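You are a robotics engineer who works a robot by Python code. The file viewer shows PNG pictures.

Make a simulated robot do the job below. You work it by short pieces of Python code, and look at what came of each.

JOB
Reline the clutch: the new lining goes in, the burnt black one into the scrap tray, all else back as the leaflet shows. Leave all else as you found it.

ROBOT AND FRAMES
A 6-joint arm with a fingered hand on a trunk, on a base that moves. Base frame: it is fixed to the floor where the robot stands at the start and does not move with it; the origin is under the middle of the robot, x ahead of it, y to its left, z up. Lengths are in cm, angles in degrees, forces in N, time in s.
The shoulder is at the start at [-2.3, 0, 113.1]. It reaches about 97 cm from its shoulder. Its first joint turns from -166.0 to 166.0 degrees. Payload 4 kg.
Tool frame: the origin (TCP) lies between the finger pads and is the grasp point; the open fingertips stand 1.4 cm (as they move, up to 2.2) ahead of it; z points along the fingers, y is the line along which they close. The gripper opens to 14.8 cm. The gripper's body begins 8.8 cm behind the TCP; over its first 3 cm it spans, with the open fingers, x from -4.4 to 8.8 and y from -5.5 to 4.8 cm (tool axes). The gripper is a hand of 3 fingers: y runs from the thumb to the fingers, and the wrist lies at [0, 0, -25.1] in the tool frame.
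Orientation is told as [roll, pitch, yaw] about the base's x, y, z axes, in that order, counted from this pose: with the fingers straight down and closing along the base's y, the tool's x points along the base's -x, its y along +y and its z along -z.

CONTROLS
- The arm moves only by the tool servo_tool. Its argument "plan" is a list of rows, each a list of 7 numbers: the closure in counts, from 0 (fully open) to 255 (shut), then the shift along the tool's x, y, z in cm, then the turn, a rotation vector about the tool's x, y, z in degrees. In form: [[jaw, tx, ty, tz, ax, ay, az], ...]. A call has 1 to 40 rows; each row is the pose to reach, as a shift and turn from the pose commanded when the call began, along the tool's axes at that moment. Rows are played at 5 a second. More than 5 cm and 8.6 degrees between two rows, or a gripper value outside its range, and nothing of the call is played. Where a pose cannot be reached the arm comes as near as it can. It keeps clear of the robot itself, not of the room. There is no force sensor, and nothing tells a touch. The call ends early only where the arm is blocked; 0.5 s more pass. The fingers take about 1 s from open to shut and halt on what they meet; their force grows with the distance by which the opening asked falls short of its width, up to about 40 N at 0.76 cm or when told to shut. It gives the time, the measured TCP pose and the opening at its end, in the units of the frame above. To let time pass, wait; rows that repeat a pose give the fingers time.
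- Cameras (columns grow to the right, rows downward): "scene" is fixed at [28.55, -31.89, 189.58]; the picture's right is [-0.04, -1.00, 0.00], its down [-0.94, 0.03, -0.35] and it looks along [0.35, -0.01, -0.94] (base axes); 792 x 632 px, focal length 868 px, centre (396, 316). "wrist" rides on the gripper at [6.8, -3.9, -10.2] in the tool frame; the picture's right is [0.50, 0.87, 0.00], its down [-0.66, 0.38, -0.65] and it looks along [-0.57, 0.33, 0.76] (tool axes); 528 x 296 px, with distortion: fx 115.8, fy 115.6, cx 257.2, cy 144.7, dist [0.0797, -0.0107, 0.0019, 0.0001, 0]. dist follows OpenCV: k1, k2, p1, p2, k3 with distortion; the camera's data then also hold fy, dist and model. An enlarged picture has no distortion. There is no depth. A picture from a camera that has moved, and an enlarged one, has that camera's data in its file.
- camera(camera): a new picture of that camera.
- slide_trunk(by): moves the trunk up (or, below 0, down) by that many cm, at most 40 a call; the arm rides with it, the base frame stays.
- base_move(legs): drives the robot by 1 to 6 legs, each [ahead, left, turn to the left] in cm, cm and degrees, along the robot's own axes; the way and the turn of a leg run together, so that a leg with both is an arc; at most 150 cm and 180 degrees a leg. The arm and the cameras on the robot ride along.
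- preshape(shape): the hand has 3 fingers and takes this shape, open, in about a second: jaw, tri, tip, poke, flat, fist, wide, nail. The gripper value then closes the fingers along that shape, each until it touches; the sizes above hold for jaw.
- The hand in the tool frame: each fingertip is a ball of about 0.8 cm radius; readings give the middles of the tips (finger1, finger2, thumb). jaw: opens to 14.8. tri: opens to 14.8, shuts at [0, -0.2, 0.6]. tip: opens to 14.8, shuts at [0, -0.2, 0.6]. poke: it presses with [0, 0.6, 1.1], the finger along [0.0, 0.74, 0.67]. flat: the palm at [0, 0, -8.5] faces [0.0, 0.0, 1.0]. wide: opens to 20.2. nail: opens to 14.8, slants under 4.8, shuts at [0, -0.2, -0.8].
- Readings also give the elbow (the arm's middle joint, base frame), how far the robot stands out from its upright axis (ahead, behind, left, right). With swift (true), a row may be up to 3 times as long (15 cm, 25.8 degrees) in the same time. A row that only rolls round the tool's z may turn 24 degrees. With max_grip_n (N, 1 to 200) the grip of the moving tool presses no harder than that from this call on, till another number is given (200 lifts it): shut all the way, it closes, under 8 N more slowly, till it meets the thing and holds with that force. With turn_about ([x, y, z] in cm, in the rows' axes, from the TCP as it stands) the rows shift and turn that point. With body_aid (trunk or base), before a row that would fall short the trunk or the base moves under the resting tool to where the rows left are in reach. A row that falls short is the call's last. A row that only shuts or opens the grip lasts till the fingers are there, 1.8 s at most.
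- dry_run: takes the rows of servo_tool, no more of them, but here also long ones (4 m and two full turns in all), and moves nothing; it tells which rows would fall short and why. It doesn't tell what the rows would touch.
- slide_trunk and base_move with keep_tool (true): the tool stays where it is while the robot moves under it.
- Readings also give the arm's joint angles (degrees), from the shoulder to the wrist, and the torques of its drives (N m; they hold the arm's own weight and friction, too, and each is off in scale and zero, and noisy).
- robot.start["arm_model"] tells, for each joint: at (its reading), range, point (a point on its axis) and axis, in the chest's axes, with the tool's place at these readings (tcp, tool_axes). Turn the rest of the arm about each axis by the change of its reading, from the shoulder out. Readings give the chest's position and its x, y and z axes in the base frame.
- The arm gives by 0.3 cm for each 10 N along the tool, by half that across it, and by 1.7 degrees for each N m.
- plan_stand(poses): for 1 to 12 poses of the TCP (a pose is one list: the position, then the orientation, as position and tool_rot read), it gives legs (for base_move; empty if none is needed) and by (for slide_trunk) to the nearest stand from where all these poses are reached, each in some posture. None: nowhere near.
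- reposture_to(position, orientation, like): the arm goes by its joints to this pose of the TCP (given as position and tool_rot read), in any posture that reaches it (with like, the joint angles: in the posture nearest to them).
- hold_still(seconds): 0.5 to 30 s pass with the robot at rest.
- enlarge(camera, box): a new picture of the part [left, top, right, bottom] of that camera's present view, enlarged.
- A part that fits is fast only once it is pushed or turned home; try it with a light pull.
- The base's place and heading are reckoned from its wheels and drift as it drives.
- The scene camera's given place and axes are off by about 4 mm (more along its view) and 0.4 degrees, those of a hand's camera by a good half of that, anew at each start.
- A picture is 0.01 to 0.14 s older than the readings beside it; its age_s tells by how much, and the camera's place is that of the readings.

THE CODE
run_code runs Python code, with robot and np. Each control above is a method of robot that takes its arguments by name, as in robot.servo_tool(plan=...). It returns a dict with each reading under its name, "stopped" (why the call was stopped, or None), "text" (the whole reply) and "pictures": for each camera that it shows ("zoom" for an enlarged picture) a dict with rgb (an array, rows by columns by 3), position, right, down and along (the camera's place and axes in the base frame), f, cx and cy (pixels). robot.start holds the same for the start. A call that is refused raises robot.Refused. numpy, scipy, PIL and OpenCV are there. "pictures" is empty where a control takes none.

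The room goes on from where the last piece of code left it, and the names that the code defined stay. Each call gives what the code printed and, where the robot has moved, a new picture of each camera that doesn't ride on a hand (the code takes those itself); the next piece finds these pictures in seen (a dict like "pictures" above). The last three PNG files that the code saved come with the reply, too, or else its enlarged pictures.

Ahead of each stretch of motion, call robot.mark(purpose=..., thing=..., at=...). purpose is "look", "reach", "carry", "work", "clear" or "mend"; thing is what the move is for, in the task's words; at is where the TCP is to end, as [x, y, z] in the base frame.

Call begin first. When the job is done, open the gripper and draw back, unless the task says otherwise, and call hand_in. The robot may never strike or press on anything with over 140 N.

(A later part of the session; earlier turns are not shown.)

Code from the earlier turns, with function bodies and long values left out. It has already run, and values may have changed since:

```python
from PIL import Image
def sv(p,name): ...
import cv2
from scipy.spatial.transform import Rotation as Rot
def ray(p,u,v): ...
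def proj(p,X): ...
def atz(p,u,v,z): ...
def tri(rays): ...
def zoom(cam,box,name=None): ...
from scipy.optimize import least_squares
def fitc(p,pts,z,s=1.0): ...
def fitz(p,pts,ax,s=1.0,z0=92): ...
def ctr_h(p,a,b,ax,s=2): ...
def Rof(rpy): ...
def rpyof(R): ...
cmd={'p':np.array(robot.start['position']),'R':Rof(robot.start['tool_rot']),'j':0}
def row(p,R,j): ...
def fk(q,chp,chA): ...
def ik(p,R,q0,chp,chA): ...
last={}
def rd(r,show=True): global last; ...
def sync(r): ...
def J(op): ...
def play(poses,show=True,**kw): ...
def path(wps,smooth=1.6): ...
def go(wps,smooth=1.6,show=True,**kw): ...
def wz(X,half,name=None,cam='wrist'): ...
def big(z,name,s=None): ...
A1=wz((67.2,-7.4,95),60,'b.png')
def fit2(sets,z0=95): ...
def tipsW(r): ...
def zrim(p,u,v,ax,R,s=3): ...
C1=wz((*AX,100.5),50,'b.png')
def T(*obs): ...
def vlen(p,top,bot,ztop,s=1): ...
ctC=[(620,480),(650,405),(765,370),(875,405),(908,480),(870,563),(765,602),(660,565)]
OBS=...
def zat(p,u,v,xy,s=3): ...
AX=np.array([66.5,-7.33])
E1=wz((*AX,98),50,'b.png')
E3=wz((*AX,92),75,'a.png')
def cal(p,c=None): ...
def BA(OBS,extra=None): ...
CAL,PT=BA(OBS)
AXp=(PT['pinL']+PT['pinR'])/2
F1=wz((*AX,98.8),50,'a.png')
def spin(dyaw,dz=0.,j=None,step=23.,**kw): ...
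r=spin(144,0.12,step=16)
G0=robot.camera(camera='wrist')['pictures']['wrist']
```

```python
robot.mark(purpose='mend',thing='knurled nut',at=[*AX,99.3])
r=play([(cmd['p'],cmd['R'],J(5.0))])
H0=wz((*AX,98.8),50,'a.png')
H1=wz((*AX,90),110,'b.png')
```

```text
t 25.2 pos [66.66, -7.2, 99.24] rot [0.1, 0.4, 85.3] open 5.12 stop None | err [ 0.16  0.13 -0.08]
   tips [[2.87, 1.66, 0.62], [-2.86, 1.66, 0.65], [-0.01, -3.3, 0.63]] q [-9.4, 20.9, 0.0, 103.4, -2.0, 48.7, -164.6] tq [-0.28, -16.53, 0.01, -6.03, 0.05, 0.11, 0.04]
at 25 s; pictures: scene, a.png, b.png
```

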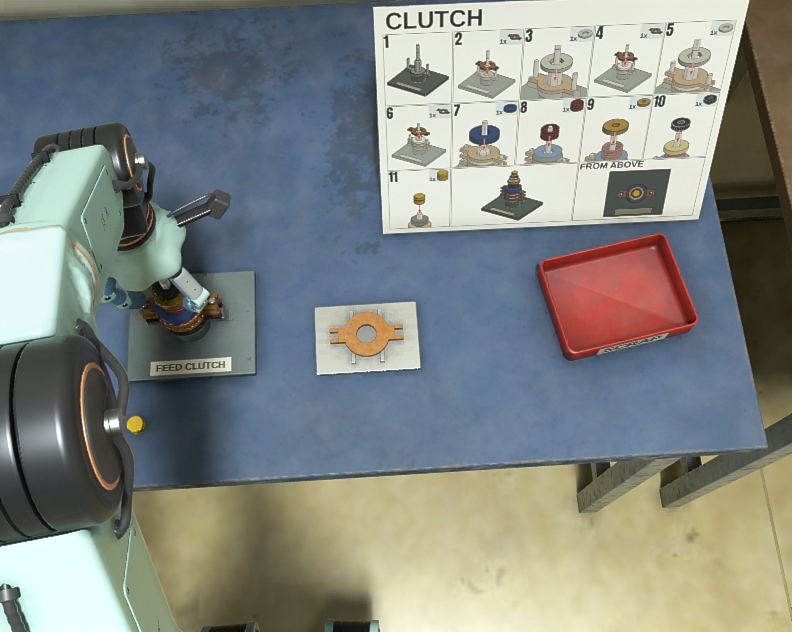

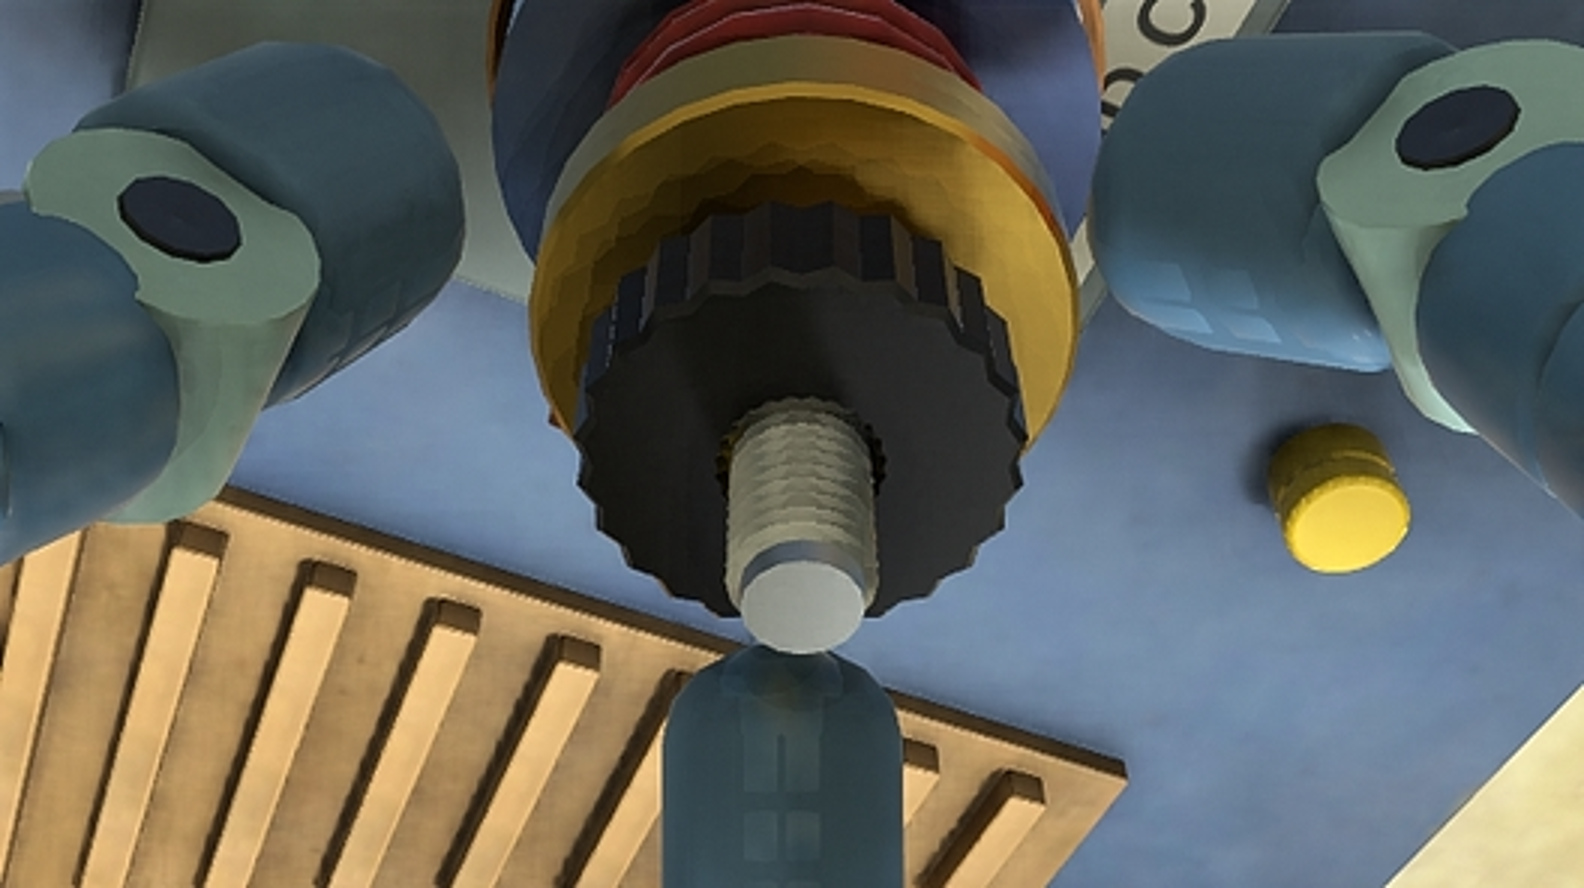

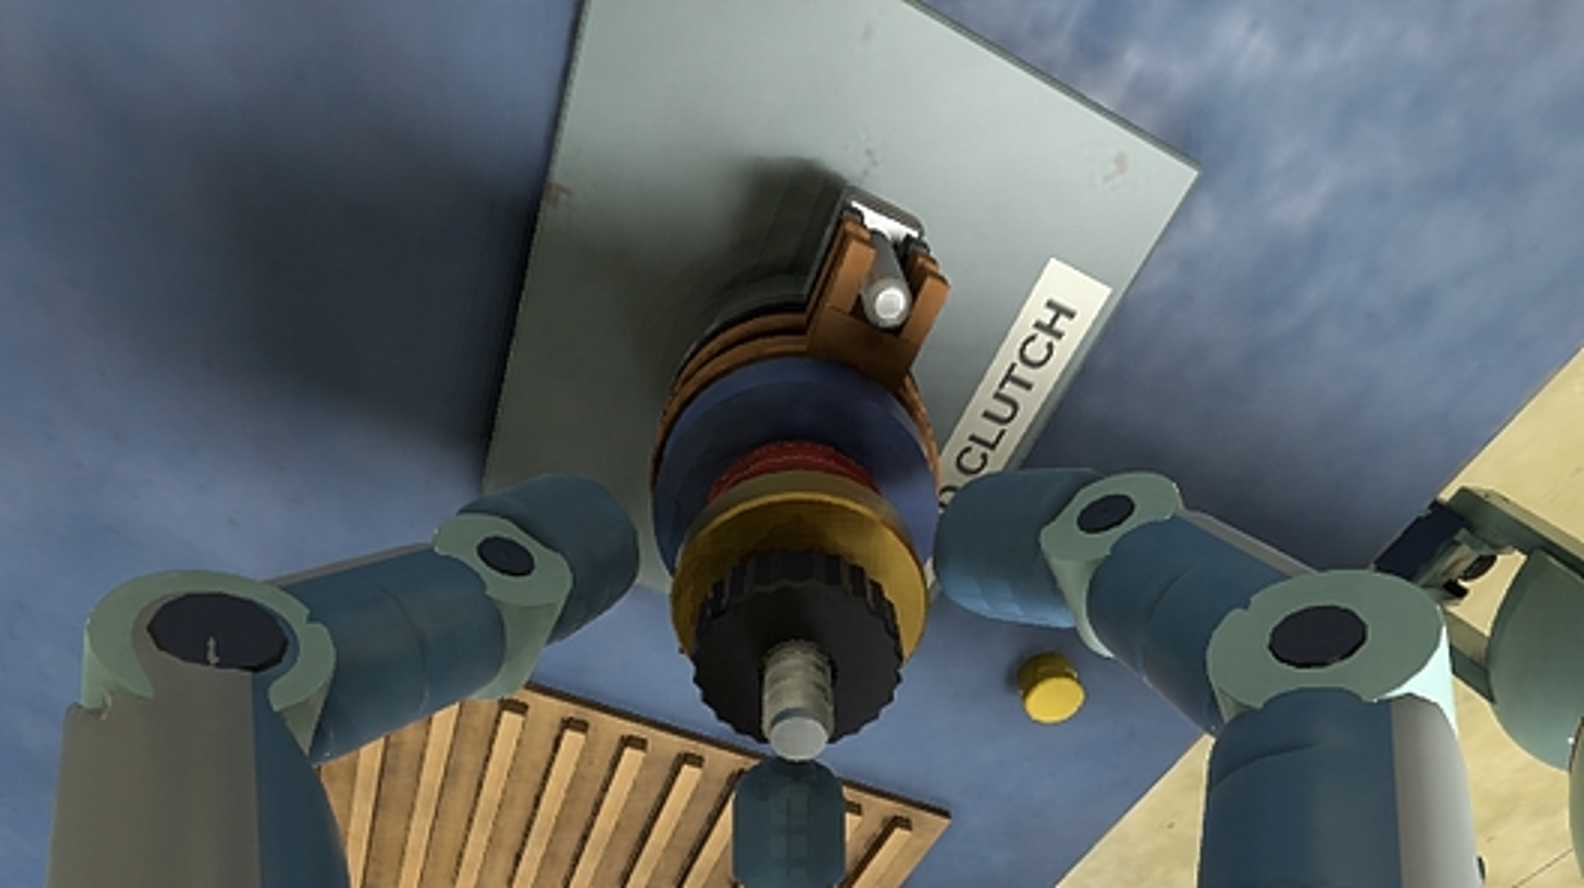

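```python
OBS['pinR'].append((H1,886,303))
OBS['baseNR']=[(E3,244,231),(H1,1199,172)]
OBS['labR1']=[(E3,367,162),(H1,1112,290)];OBS['labR2']=[(E3,433,254),(H1,1053,258)]
OBS['rackNRtop'].append((H0,1126,779))
OBS['sptop']=[(E1,763,621),(H0,802,607),(F1,758,638)]
CAL,PT=BA(OBS)
for k,v in PT.items(): print(k,v)
AXp=(PT['pinL']+PT['pinR'])/2;print(AXp)
def teeth(p,pts):
    p=cal(p);q,e=fitz(p,pts,PT['sptop'][:2],3,99)
    def f(x):
        P=np.array([atz(p,u/3,v/3,x[2])[:2] for u,v in pts]);return np.linalg.norm(P-x[:2],axis=1)-1.6
    x=least_squares(f,[*AX,99]).x
    P=np.array([atz(p,u/3,v/3,q[0])[:2] for u,v in pts])-PT['sptop'][:2]
    a=np.degrees(np.arctan2(P[:,1],P[:,0]));print(q,x,a,np.degrees(np.angle(np.exp(1j*np.radians(a*24)).mean()))/24)
teeth(H0,[(580,434),(579,483),(597,528),(633,569),(679,599),(733,615),(874,617),(929,600),(973,569),(1005,528),(1023,484),(1029,442)])
teeth(F1,[(535,492),(549,536),(575,581),(615,617),(918,609),(951,574),(975,535),(987,486),(982,447)])
teeth(E1,[(577,520),(584,560),(604,598),(637,632),(676,657),(720,672),(766,676),(812,671),(858,656),(897,631),(926,596),(945,558),(953,519)])
```

```text
cal [ 0.03 -0.11 -0.11  0.11  0.04  0.15] sd [0.04 0.17 0.19 0.11 0.1  0.1 ] cost 5.274074165570404 138
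rackNRtop [53.07  5.96 85.37]
rackNRbot [53.06  5.97 84.89]
rib0a [55.35  6.6  86.12]
rib0b [54.62  6.59 86.09]
rib0bb [54.63  6.59 85.42]
l3ear [65.42 -2.95 93.17]
pinL [66.33 -3.51 93.51]
pinR [ 66.63 -11.49  93.52]
baseNL [59.34  0.2  85.78]
rackFR [78.49  6.33 85.98]
baseFR [ 73.57 -15.11  85.92]
baseNR [ 59.93 -15.56  85.98]
labR1 [ 60.16 -12.69  86.06]
labR2 [ 61.95 -12.64  86.09]
sptop [ 66.47  -7.53 100.51]
[66.48 -7.5  93.51]
[98.99  1.57] [66.41 -7.43 98.83] [  16.26   32.02   47.37   63.96   80.04   95.94  135.86  151.62  167.03
 -177.2  -162.24 -148.84] 2.547872078334328
[99.06  1.59] [66.53 -7.56 98.97] [-119.28 -104.64  -88.23  -72.16   18.31   33.16   47.6    63.74   76.15] 2.1989923169195245
[98.93  1.56] [66.64 -7.62 98.59] [-119.4  -105.22  -90.39  -74.29  -58.76  -43.49  -28.44  -13.3     2.58
   17.99   33.61   48.4    62.26] 1.6600958969208044
at 25 s; pictures: none, as the robot has not moved
```

```python
AX=np.array([66.44,-7.42])
robot.mark(purpose='mend',thing='knurled nut',at=[*AX,99.2])
cmd_p0=cmd['p'].copy()
def spin(dyaw,dp=(0,0,0),j=None,step=23.,**kw):
    y0=cmd['yaw'];p0=cmd['p'].copy();j0=cmd['j'];j=j0 if j is None else j
    n=int(np.ceil(abs(dyaw)/step+1.0));w=np.ones(n);w[0]=w[-1]=0.5
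    if abs(dyaw)<=step: n=1;w=np.ones(1)
    s=np.cumsum(w)/w.sum()
    r=play([(p0+np.array(dp)*k,Rof([0,0,y0+dyaw*k]),j) for k in s],**kw);cmd['yaw']=y0+dyaw;return r
r=spin(-326,np.r_[AX,99.2]-cmd['p'])
def pol(r):
    t=np.array(r['fingertips']);return np.c_[np.hypot(t[:,0],t[:,1]),(np.degrees(np.arctan2(t[:,1],t[:,0]))-[30,150,-90]+180)%360-180,t[:,2]].ravel()
I0=wz((*AX,98.8),50,'a.png')
I1=wz((*AX,90),110,'b.png')
r=play([(cmd['p'],cmd['R'],255)],max_grip_n=25);print(pol(r),tipsW(r).mean(0))
I2=wz((*AX,98.8),50)
robot.mark(purpose='work',thing='knurled nut',at=[*AX,99.2])
r=spin(6);print(pol(r))
I3=wz((*AX,98.8),50)
r=spin(6);print(pol(r))
I4=wz((*AX,98.8),50)
def stack(ps,name,s=1.5,cols=2):
    ims=[cv2.resize(p['rgb'],None,fx=s,fy=s,interpolation=cv2.INTER_CUBIC) for p in ps]
    while len(ims)%cols: ims.append(np.zeros_like(ims[0]))
    Image.fromarray(np.vstack([np.hstack(ims[i:i+cols]) for i in range(0,len(ims),cols)])).save(name)
stack([I0,I2,I3,I4],'c.png')
```

```text
t 28.8 pos [66.37, -7.31, 99.21] rot [0.1, 0.1, 119.4] open 5.12 stop None | err [-0.07  0.11  0.01]
   tips [[2.87, 1.66, 0.62], [-2.86, 1.66, 0.65], [-0.01, -3.3, 0.63]] q [-9.2, 20.6, 0.0, 104.0, -1.7, 48.1, 161.0] tq [0.53, -17.1, 0.0, -6.46, -0.05, 0.07, -0.06]
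t 30.5 pos [66.4, -7.3, 99.24] rot [0.2, 0.1, 119.6] open 2.61 stop None | err [-0.04  0.12  0.04]
   tips [[2.02, 1.1, 0.64], [-1.86, 0.97, 0.58], [0.04, -1.98, 0.53]] q [-9.3, 20.7, 0.0, 103.7, -1.9, 48.5, 160.9] tq [-0.33, -15.77, 0.12, -5.62, 0.02, 0.24, -0.06]
[ 2.3  -1.43  0.64  2.1   2.46  0.58  1.98  1.16  0.53] [66.41 -7.37 98.66]
t 31.1 pos [66.45, -7.46, 99.06] rot [0.3, 0.3, 125.6] open 2.63 stop None | err [ 0.01 -0.04 -0.14]
   tips [[1.75, 1.28, 0.65], [-1.94, 0.78, 0.61], [0.04, -1.98, 0.53]] q [-9.4, 20.7, 0.0, 103.8, -2.2, 48.4, 155.4] tq [-0.89, -16.38, -0.16, -4.45, 0.3, 0.59, -0.15]
[2.17 6.18 0.65 2.09 8.1  0.61 1.98 1.16 0.53]
t 31.7 pos [66.59, -7.46, 99.15] rot [0.4, 0.0, 131.1] open 2.64 stop None | err [ 0.15 -0.04 -0.05]
   tips [[1.65, 1.32, 0.56], [-1.99, 0.74, 0.51], [0.04, -1.98, 0.53]] q [-9.2, 20.9, 0.0, 103.4, -1.8, 48.8, 149.3] tq [-2.14, -16.49, 0.45, -4.31, 0.77, 0.68, -0.31]
[2.11 8.66 0.56 2.12 9.6  0.51 1.98 1.16 0.53]
at 32 s; pictures: scene, a.png, b.png, c.png
```

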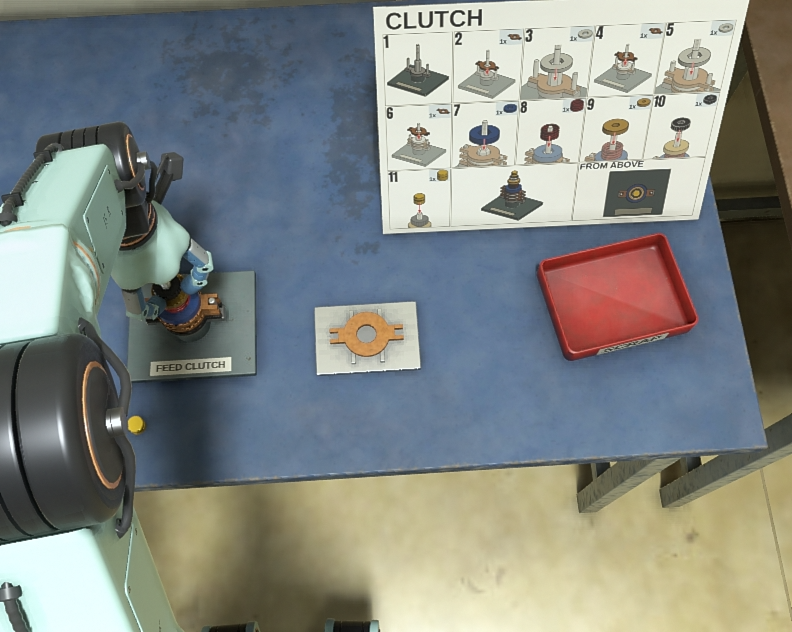

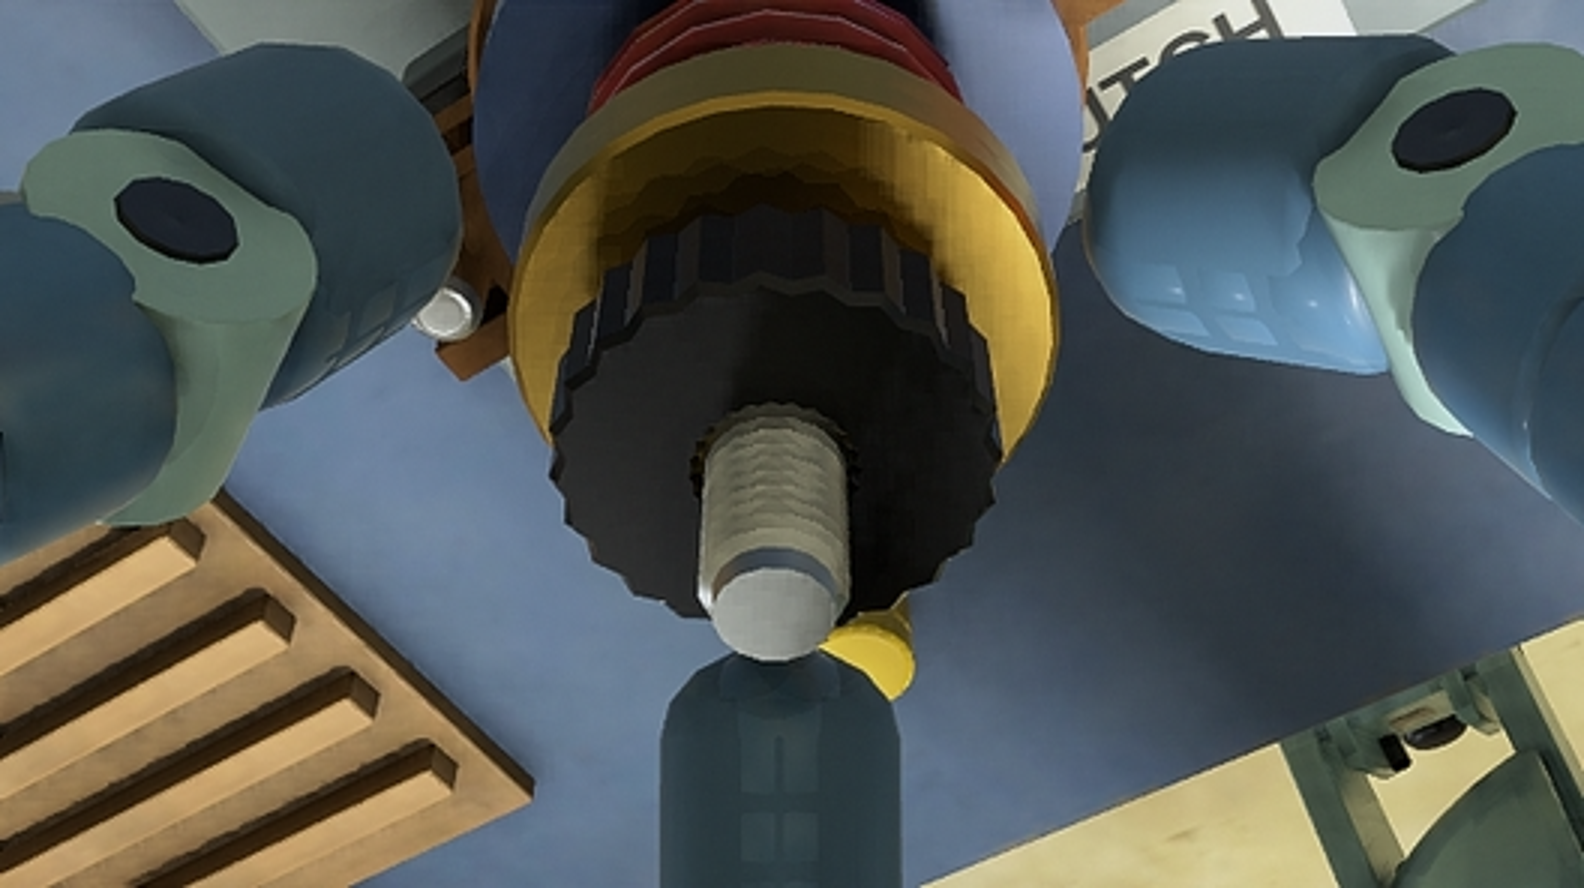

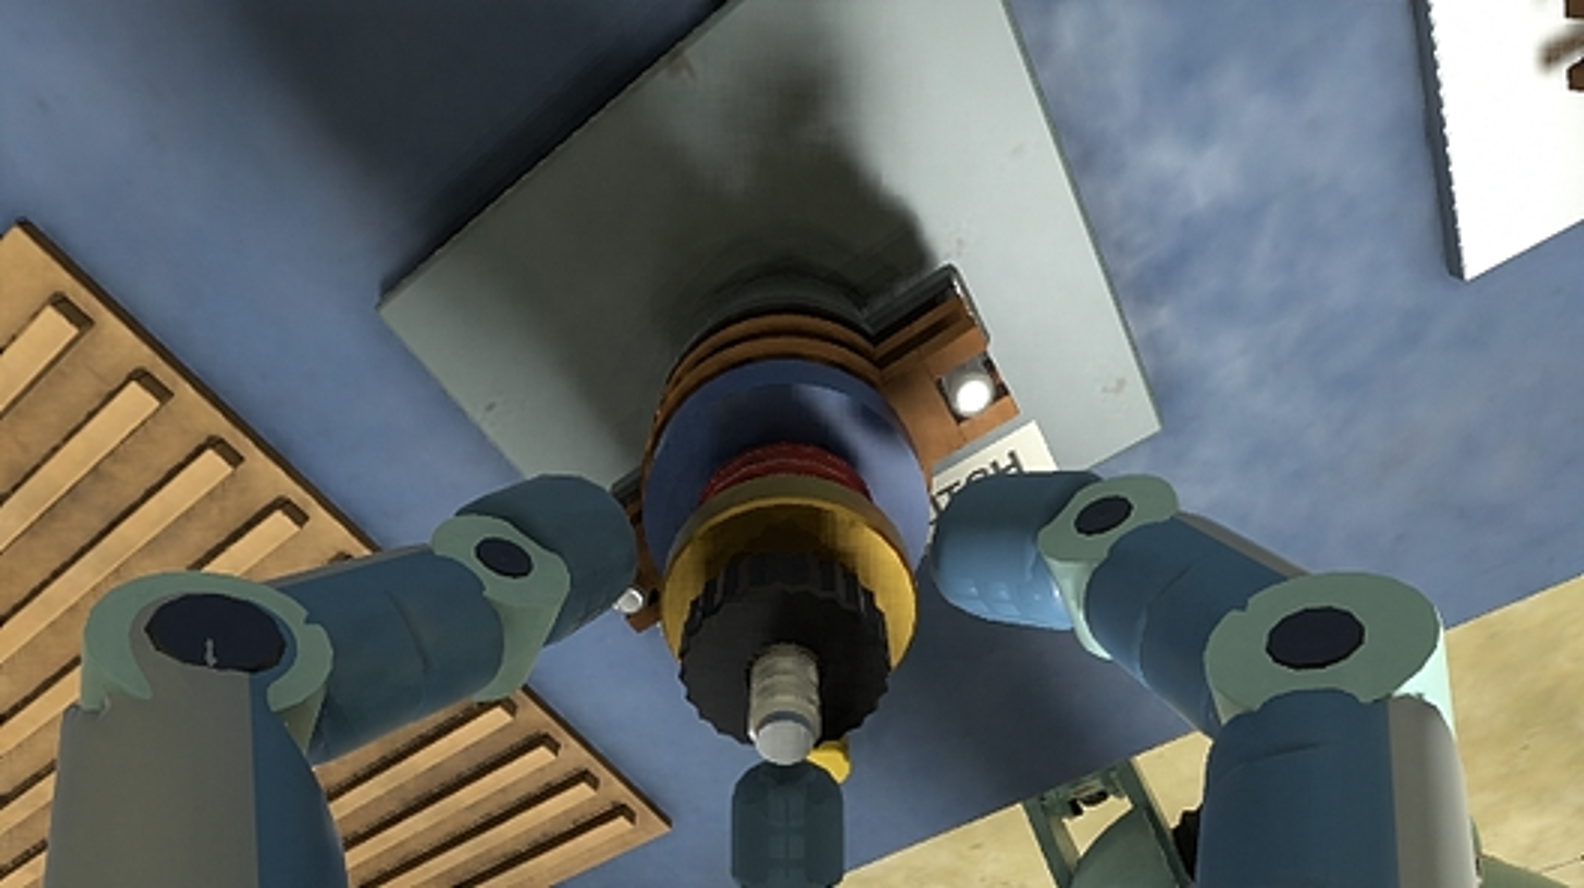

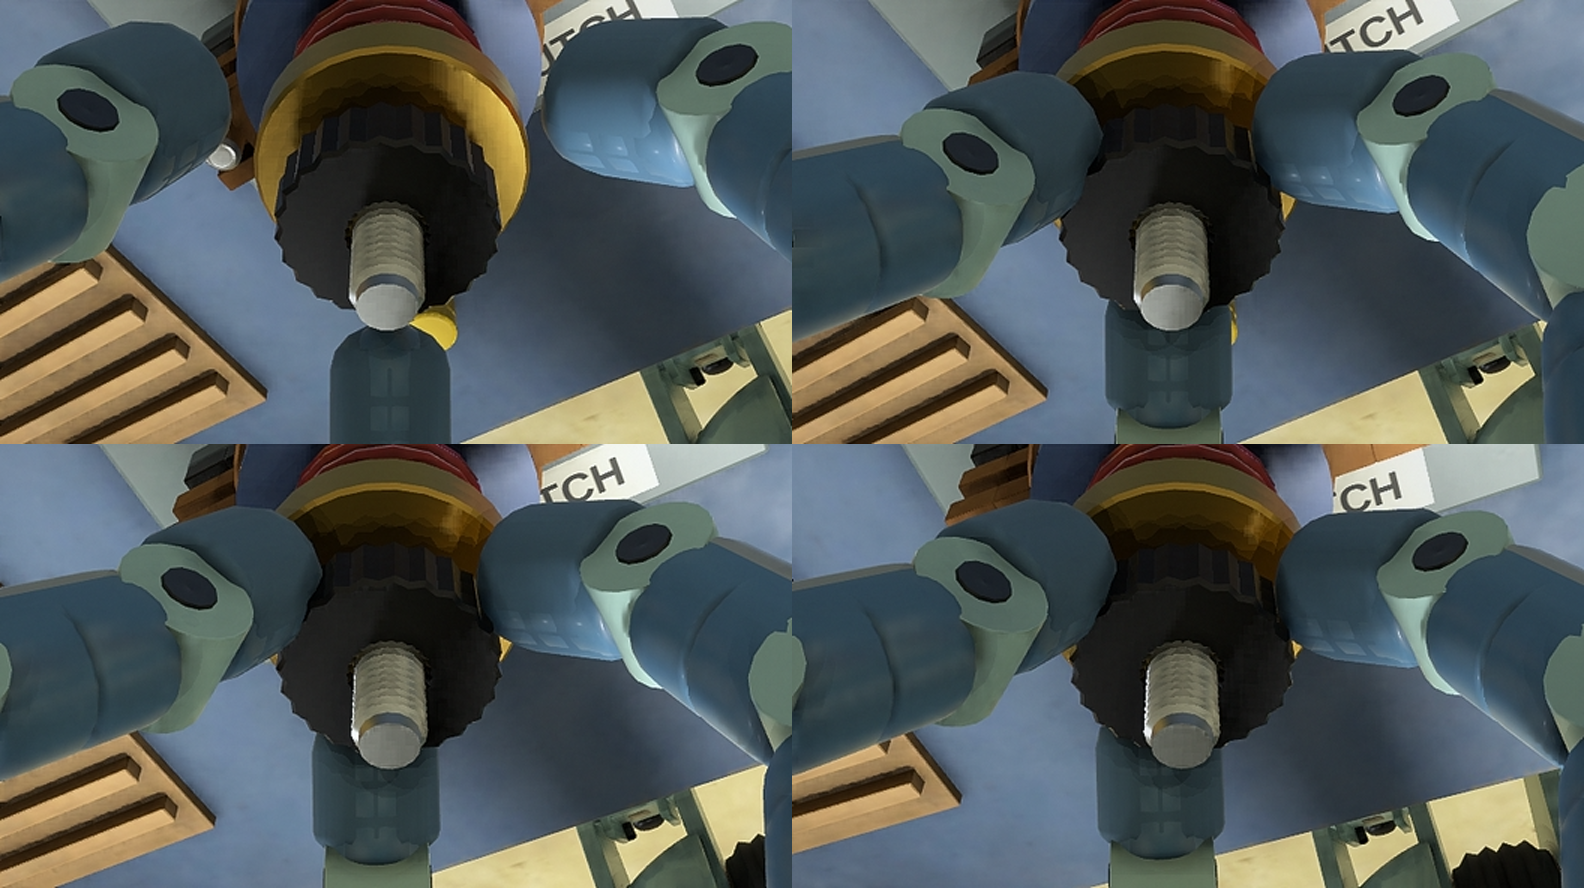

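```python
def rectify(p,c,z,half=2.2,n=440):
    p=cal(p);g=np.linspace(half,-half,n)
    X,Y=np.meshgrid(c[0]+g,c[1]+g,indexing='ij')
    uv=proj(p,np.c_[X.ravel(),Y.ravel(),np.full(X.size,z)]).astype(np.float32)
    return cv2.remap(p['rgb'],uv[:,0].reshape(n,n),uv[:,1].reshape(n,n),cv2.INTER_CUBIC)
def polar(p,c,z,r0=1.25,r1=1.85,nr=90,na=1440):
    p=cal(p);a=np.radians(np.arange(na)*360/na);r=np.linspace(r1,r0,nr)
    Rr,A=np.meshgrid(r,a,indexing='ij')
    uv=proj(p,np.c_[c[0]+(Rr*np.cos(A)).ravel(),c[1]+(Rr*np.sin(A)).ravel(),np.full(A.size,z)]).astype(np.float32)
    return cv2.remap(p['rgb'],uv[:,0].reshape(nr,na),uv[:,1].reshape(nr,na),cv2.INTER_CUBIC)
def gam(im,g=0.6): return (255*(im/255.)**g).astype(np.uint8)
AC=np.array([66.47,-7.45])
ims=[gam(polar(p,AC,99.0)) for p in (I0,I2,I3,I4)]
im=np.vstack(ims)
for a in range(0,360,15): im[:,a*4]=[255,0,0]
Image.fromarray(im).resize((1440,720)).save('a.png')
big(I3,'b.png');big(I4,'c.png')
```

```text
at 32 s; pictures: a.png, b.png, c.png
```

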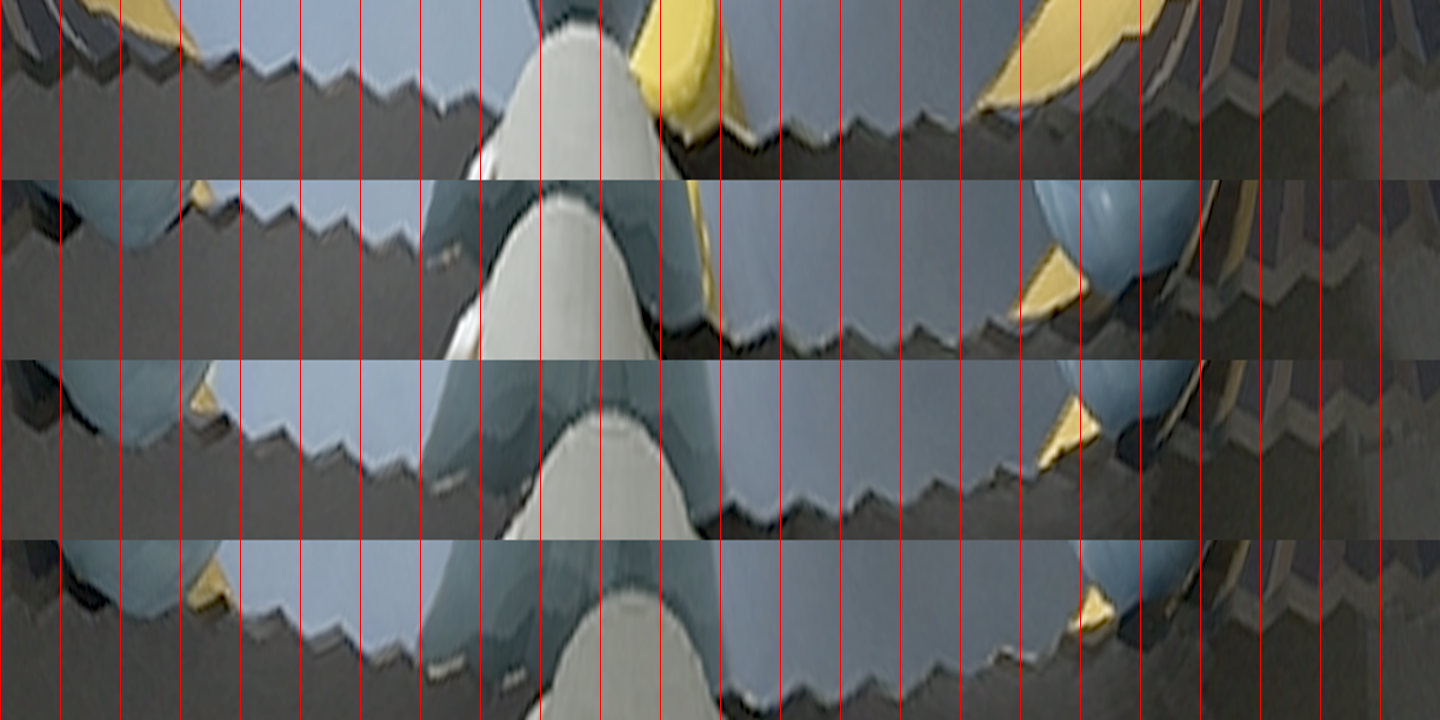

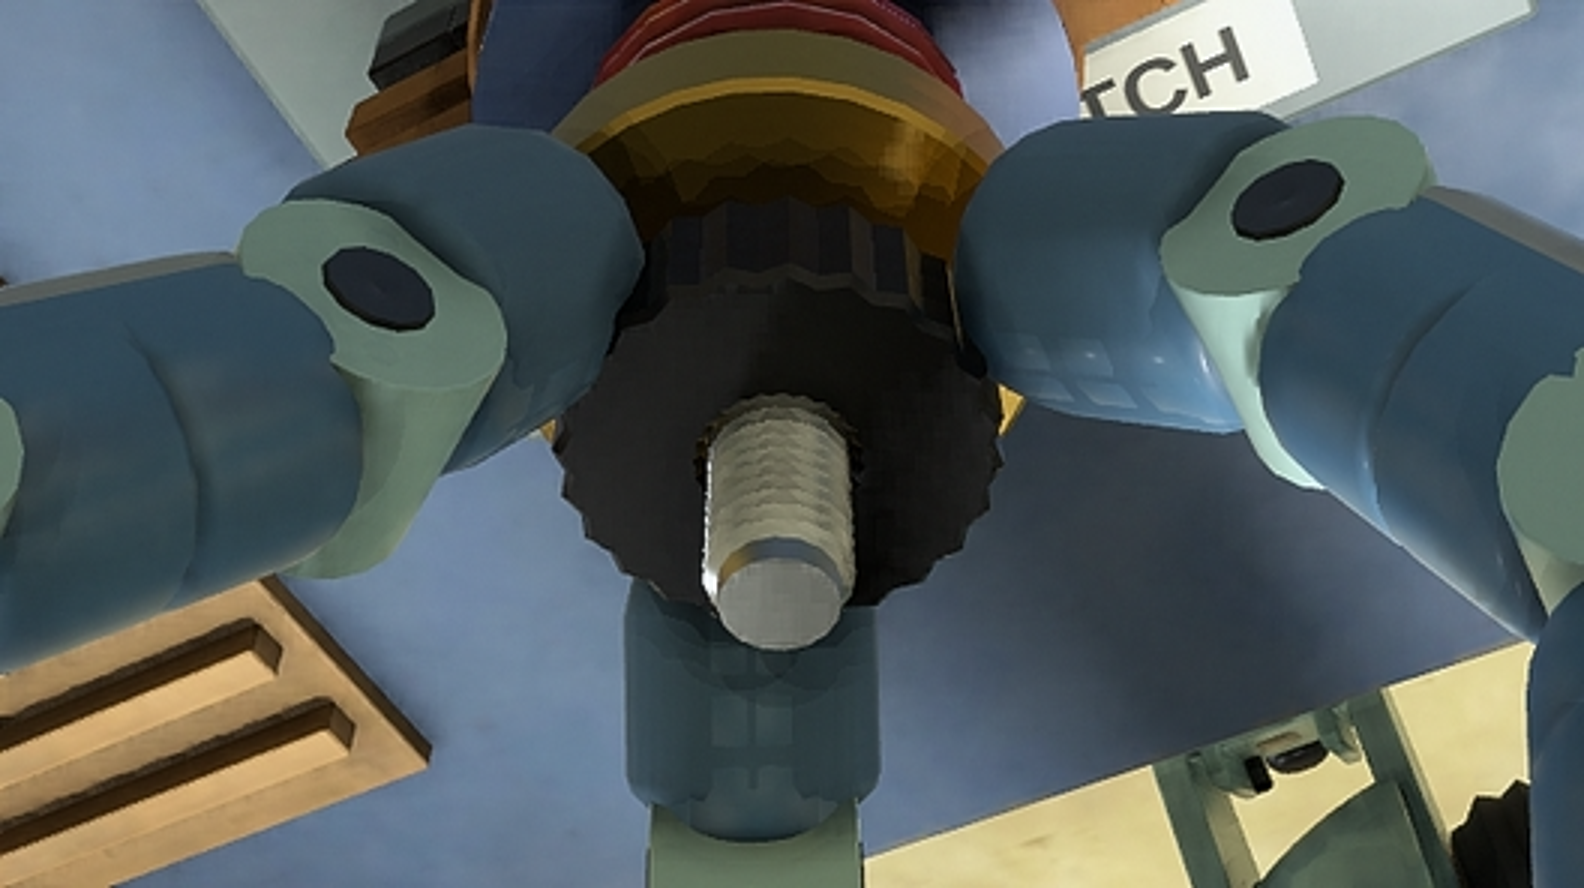

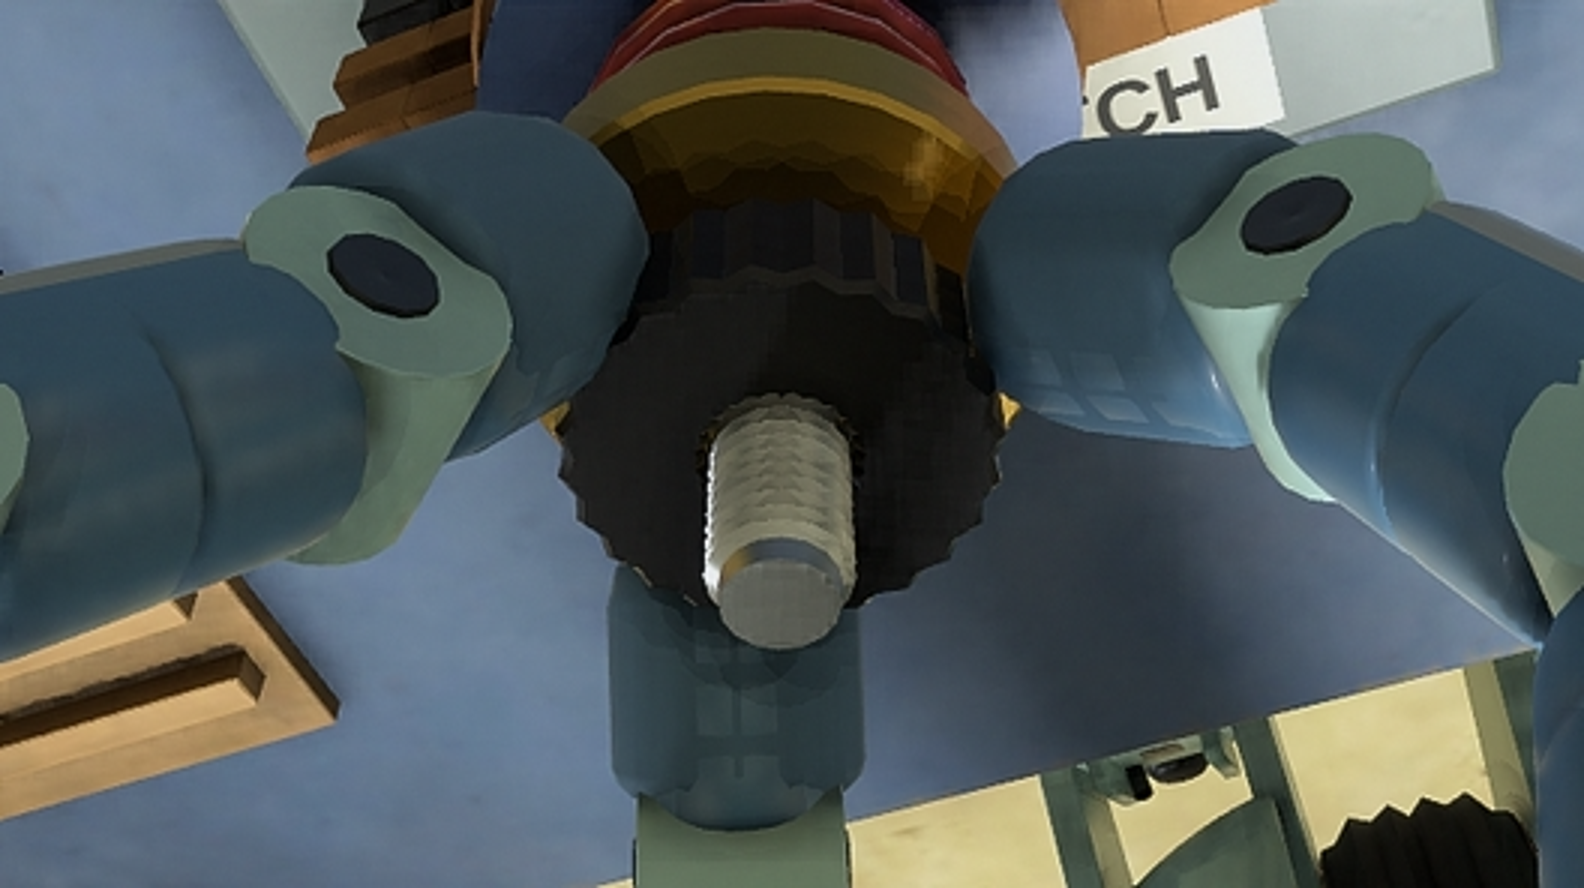

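```python
Is=[I4]
for k in range(3):
    r=spin(6);P=pol(r);print(P)
    Is.append(wz((*AX,98.8),50))
    if max(P[1],P[4])>19: break
def pview(ps,name,z=99.0):
    zs=z if hasattr(z,'__len__') else [z]*len(ps)
    im=np.vstack([gam(polar(p,AC,zz)) for p,zz in zip(ps,zs)])
    for a in range(0,360,15): im[:,a*4]=[255,0,0]
    Image.fromarray(im).resize((1440,180*len(ps))).save(name)
pview(Is,'a.png');stack(Is,'b.png')
```

```text
t 32.3 pos [66.56, -7.49, 99.07] rot [0.2, 0.1, 137.0] open 2.64 stop None | err [ 0.12 -0.07 -0.13]
   tips [[1.53, 1.54, 0.6], [-2.23, 0.56, 0.59], [0.04, -1.98, 0.53]] q [-9.2, 20.8, 0.0, 103.6, -1.8, 48.5, 143.4] tq [-2.47, -16.09, 0.36, -2.9, 0.66, 1.21, -0.45]
[ 2.17 15.19  0.6   2.3  15.9   0.59  1.98  1.16  0.53]
t 32.9 pos [66.54, -7.5, 99.07] rot [0.2, 0.5, 143.4] open 2.6 stop None | err [ 0.1  -0.08 -0.13]
   tips [[1.51, 1.65, 0.55], [-2.11, 0.36, 0.57], [0.04, -1.98, 0.53]] q [-9.4, 20.6, 0.0, 104.0, -2.2, 48.1, 137.4] tq [-0.25, -16.62, 0.11, -4.27, 0.19, 0.81, 0.01]
[ 2.24 17.54  0.55  2.14 20.32  0.57  1.98  1.16  0.53]
at 33 s; pictures: scene, a.png, b.png
```

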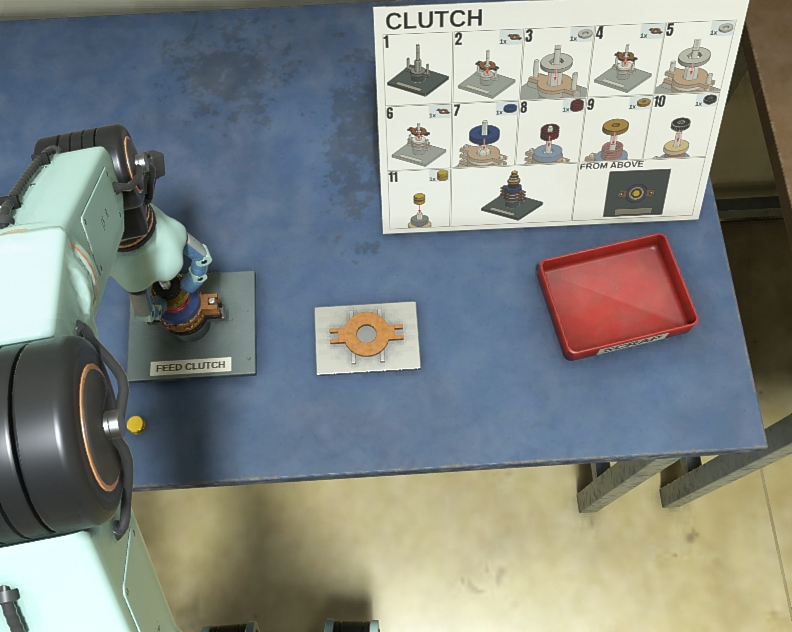

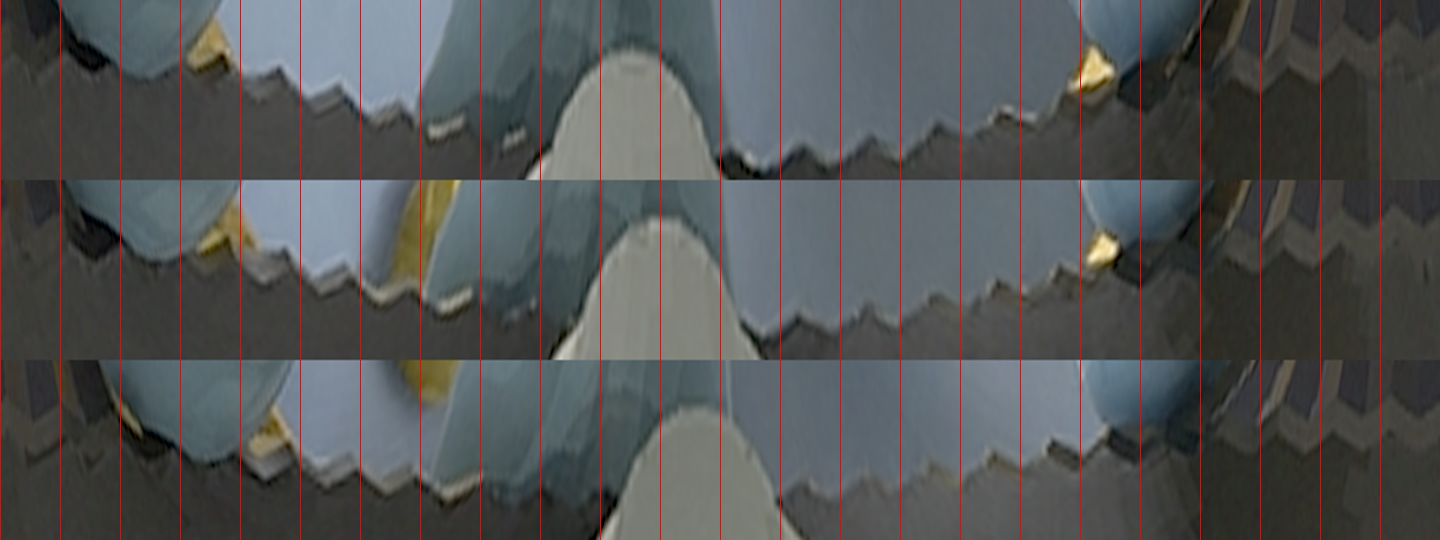

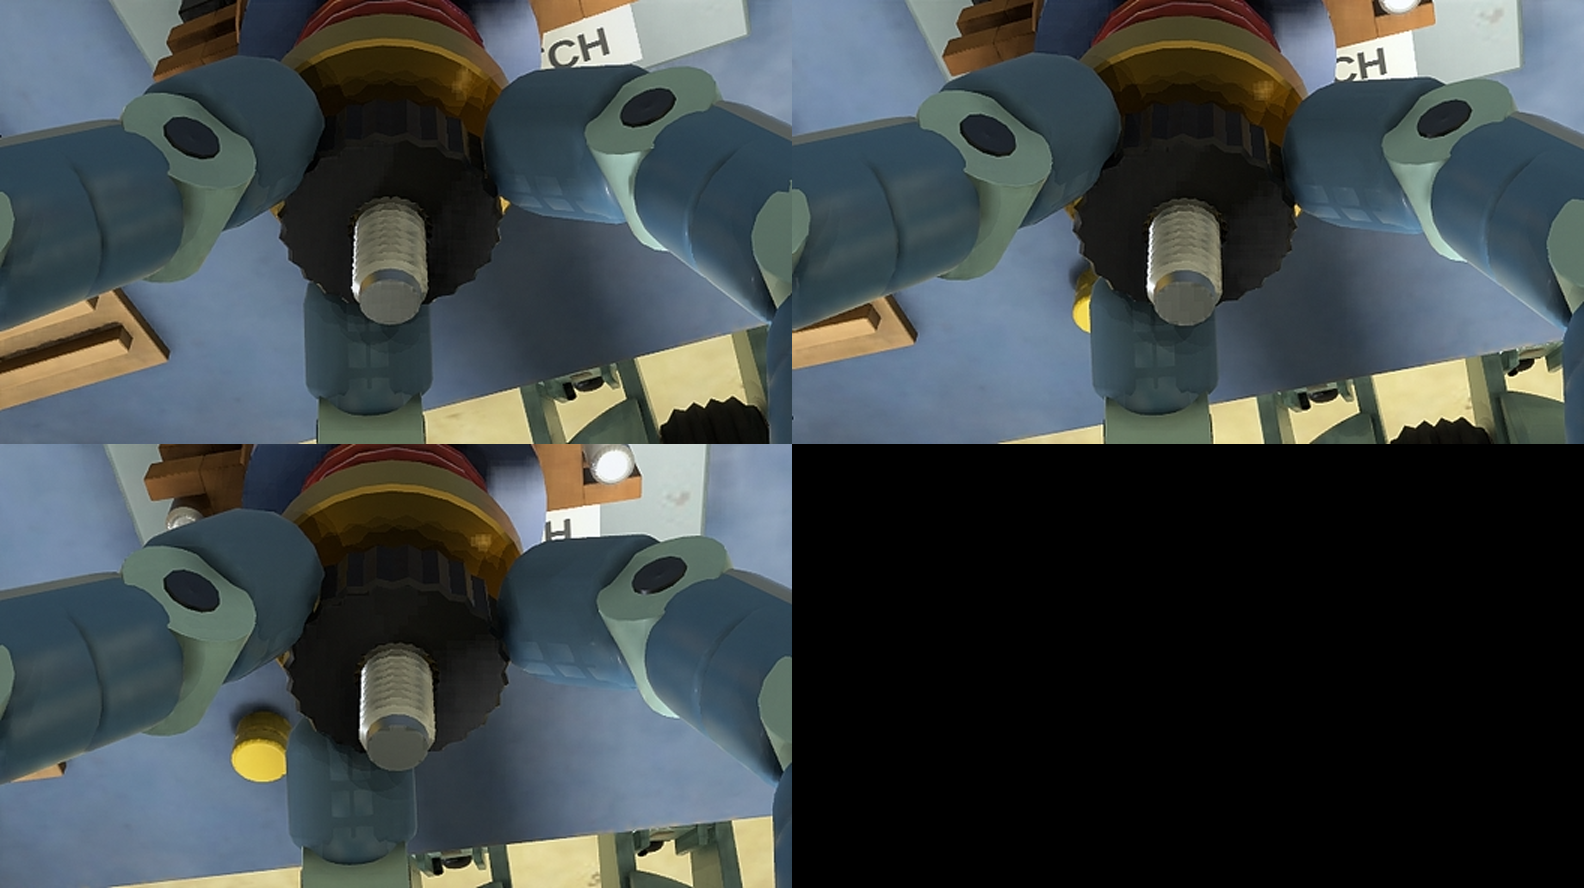

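```python
robot.mark(purpose='work',thing='knurled nut',at=[*AX,99.7])
r=go([((*AX,99.75),None,None,0.3)],smooth=0.6);print(pol(r))
K0=wz((*AX,98.8),50,'a.png')
```

```text
t 33.7 pos [66.54, -7.5, 99.12] rot [0.3, 0.3, 143.7] open 2.59 stop None | err [ 0.1  -0.08 -0.63]
   tips [[1.51, 1.65, 0.55], [-2.03, 0.43, 0.65], [0.04, -1.98, 0.53]] q [-9.4, 20.5, 0.0, 103.9, -2.0, 48.3, 137.1] tq [1.92, -22.64, 0.19, -8.95, -0.27, 0.06, -0.02]
[ 2.24 17.54  0.55  2.08 18.04  0.65  1.98  1.16  0.53]
at 34 s; pictures: scene, a.png
```

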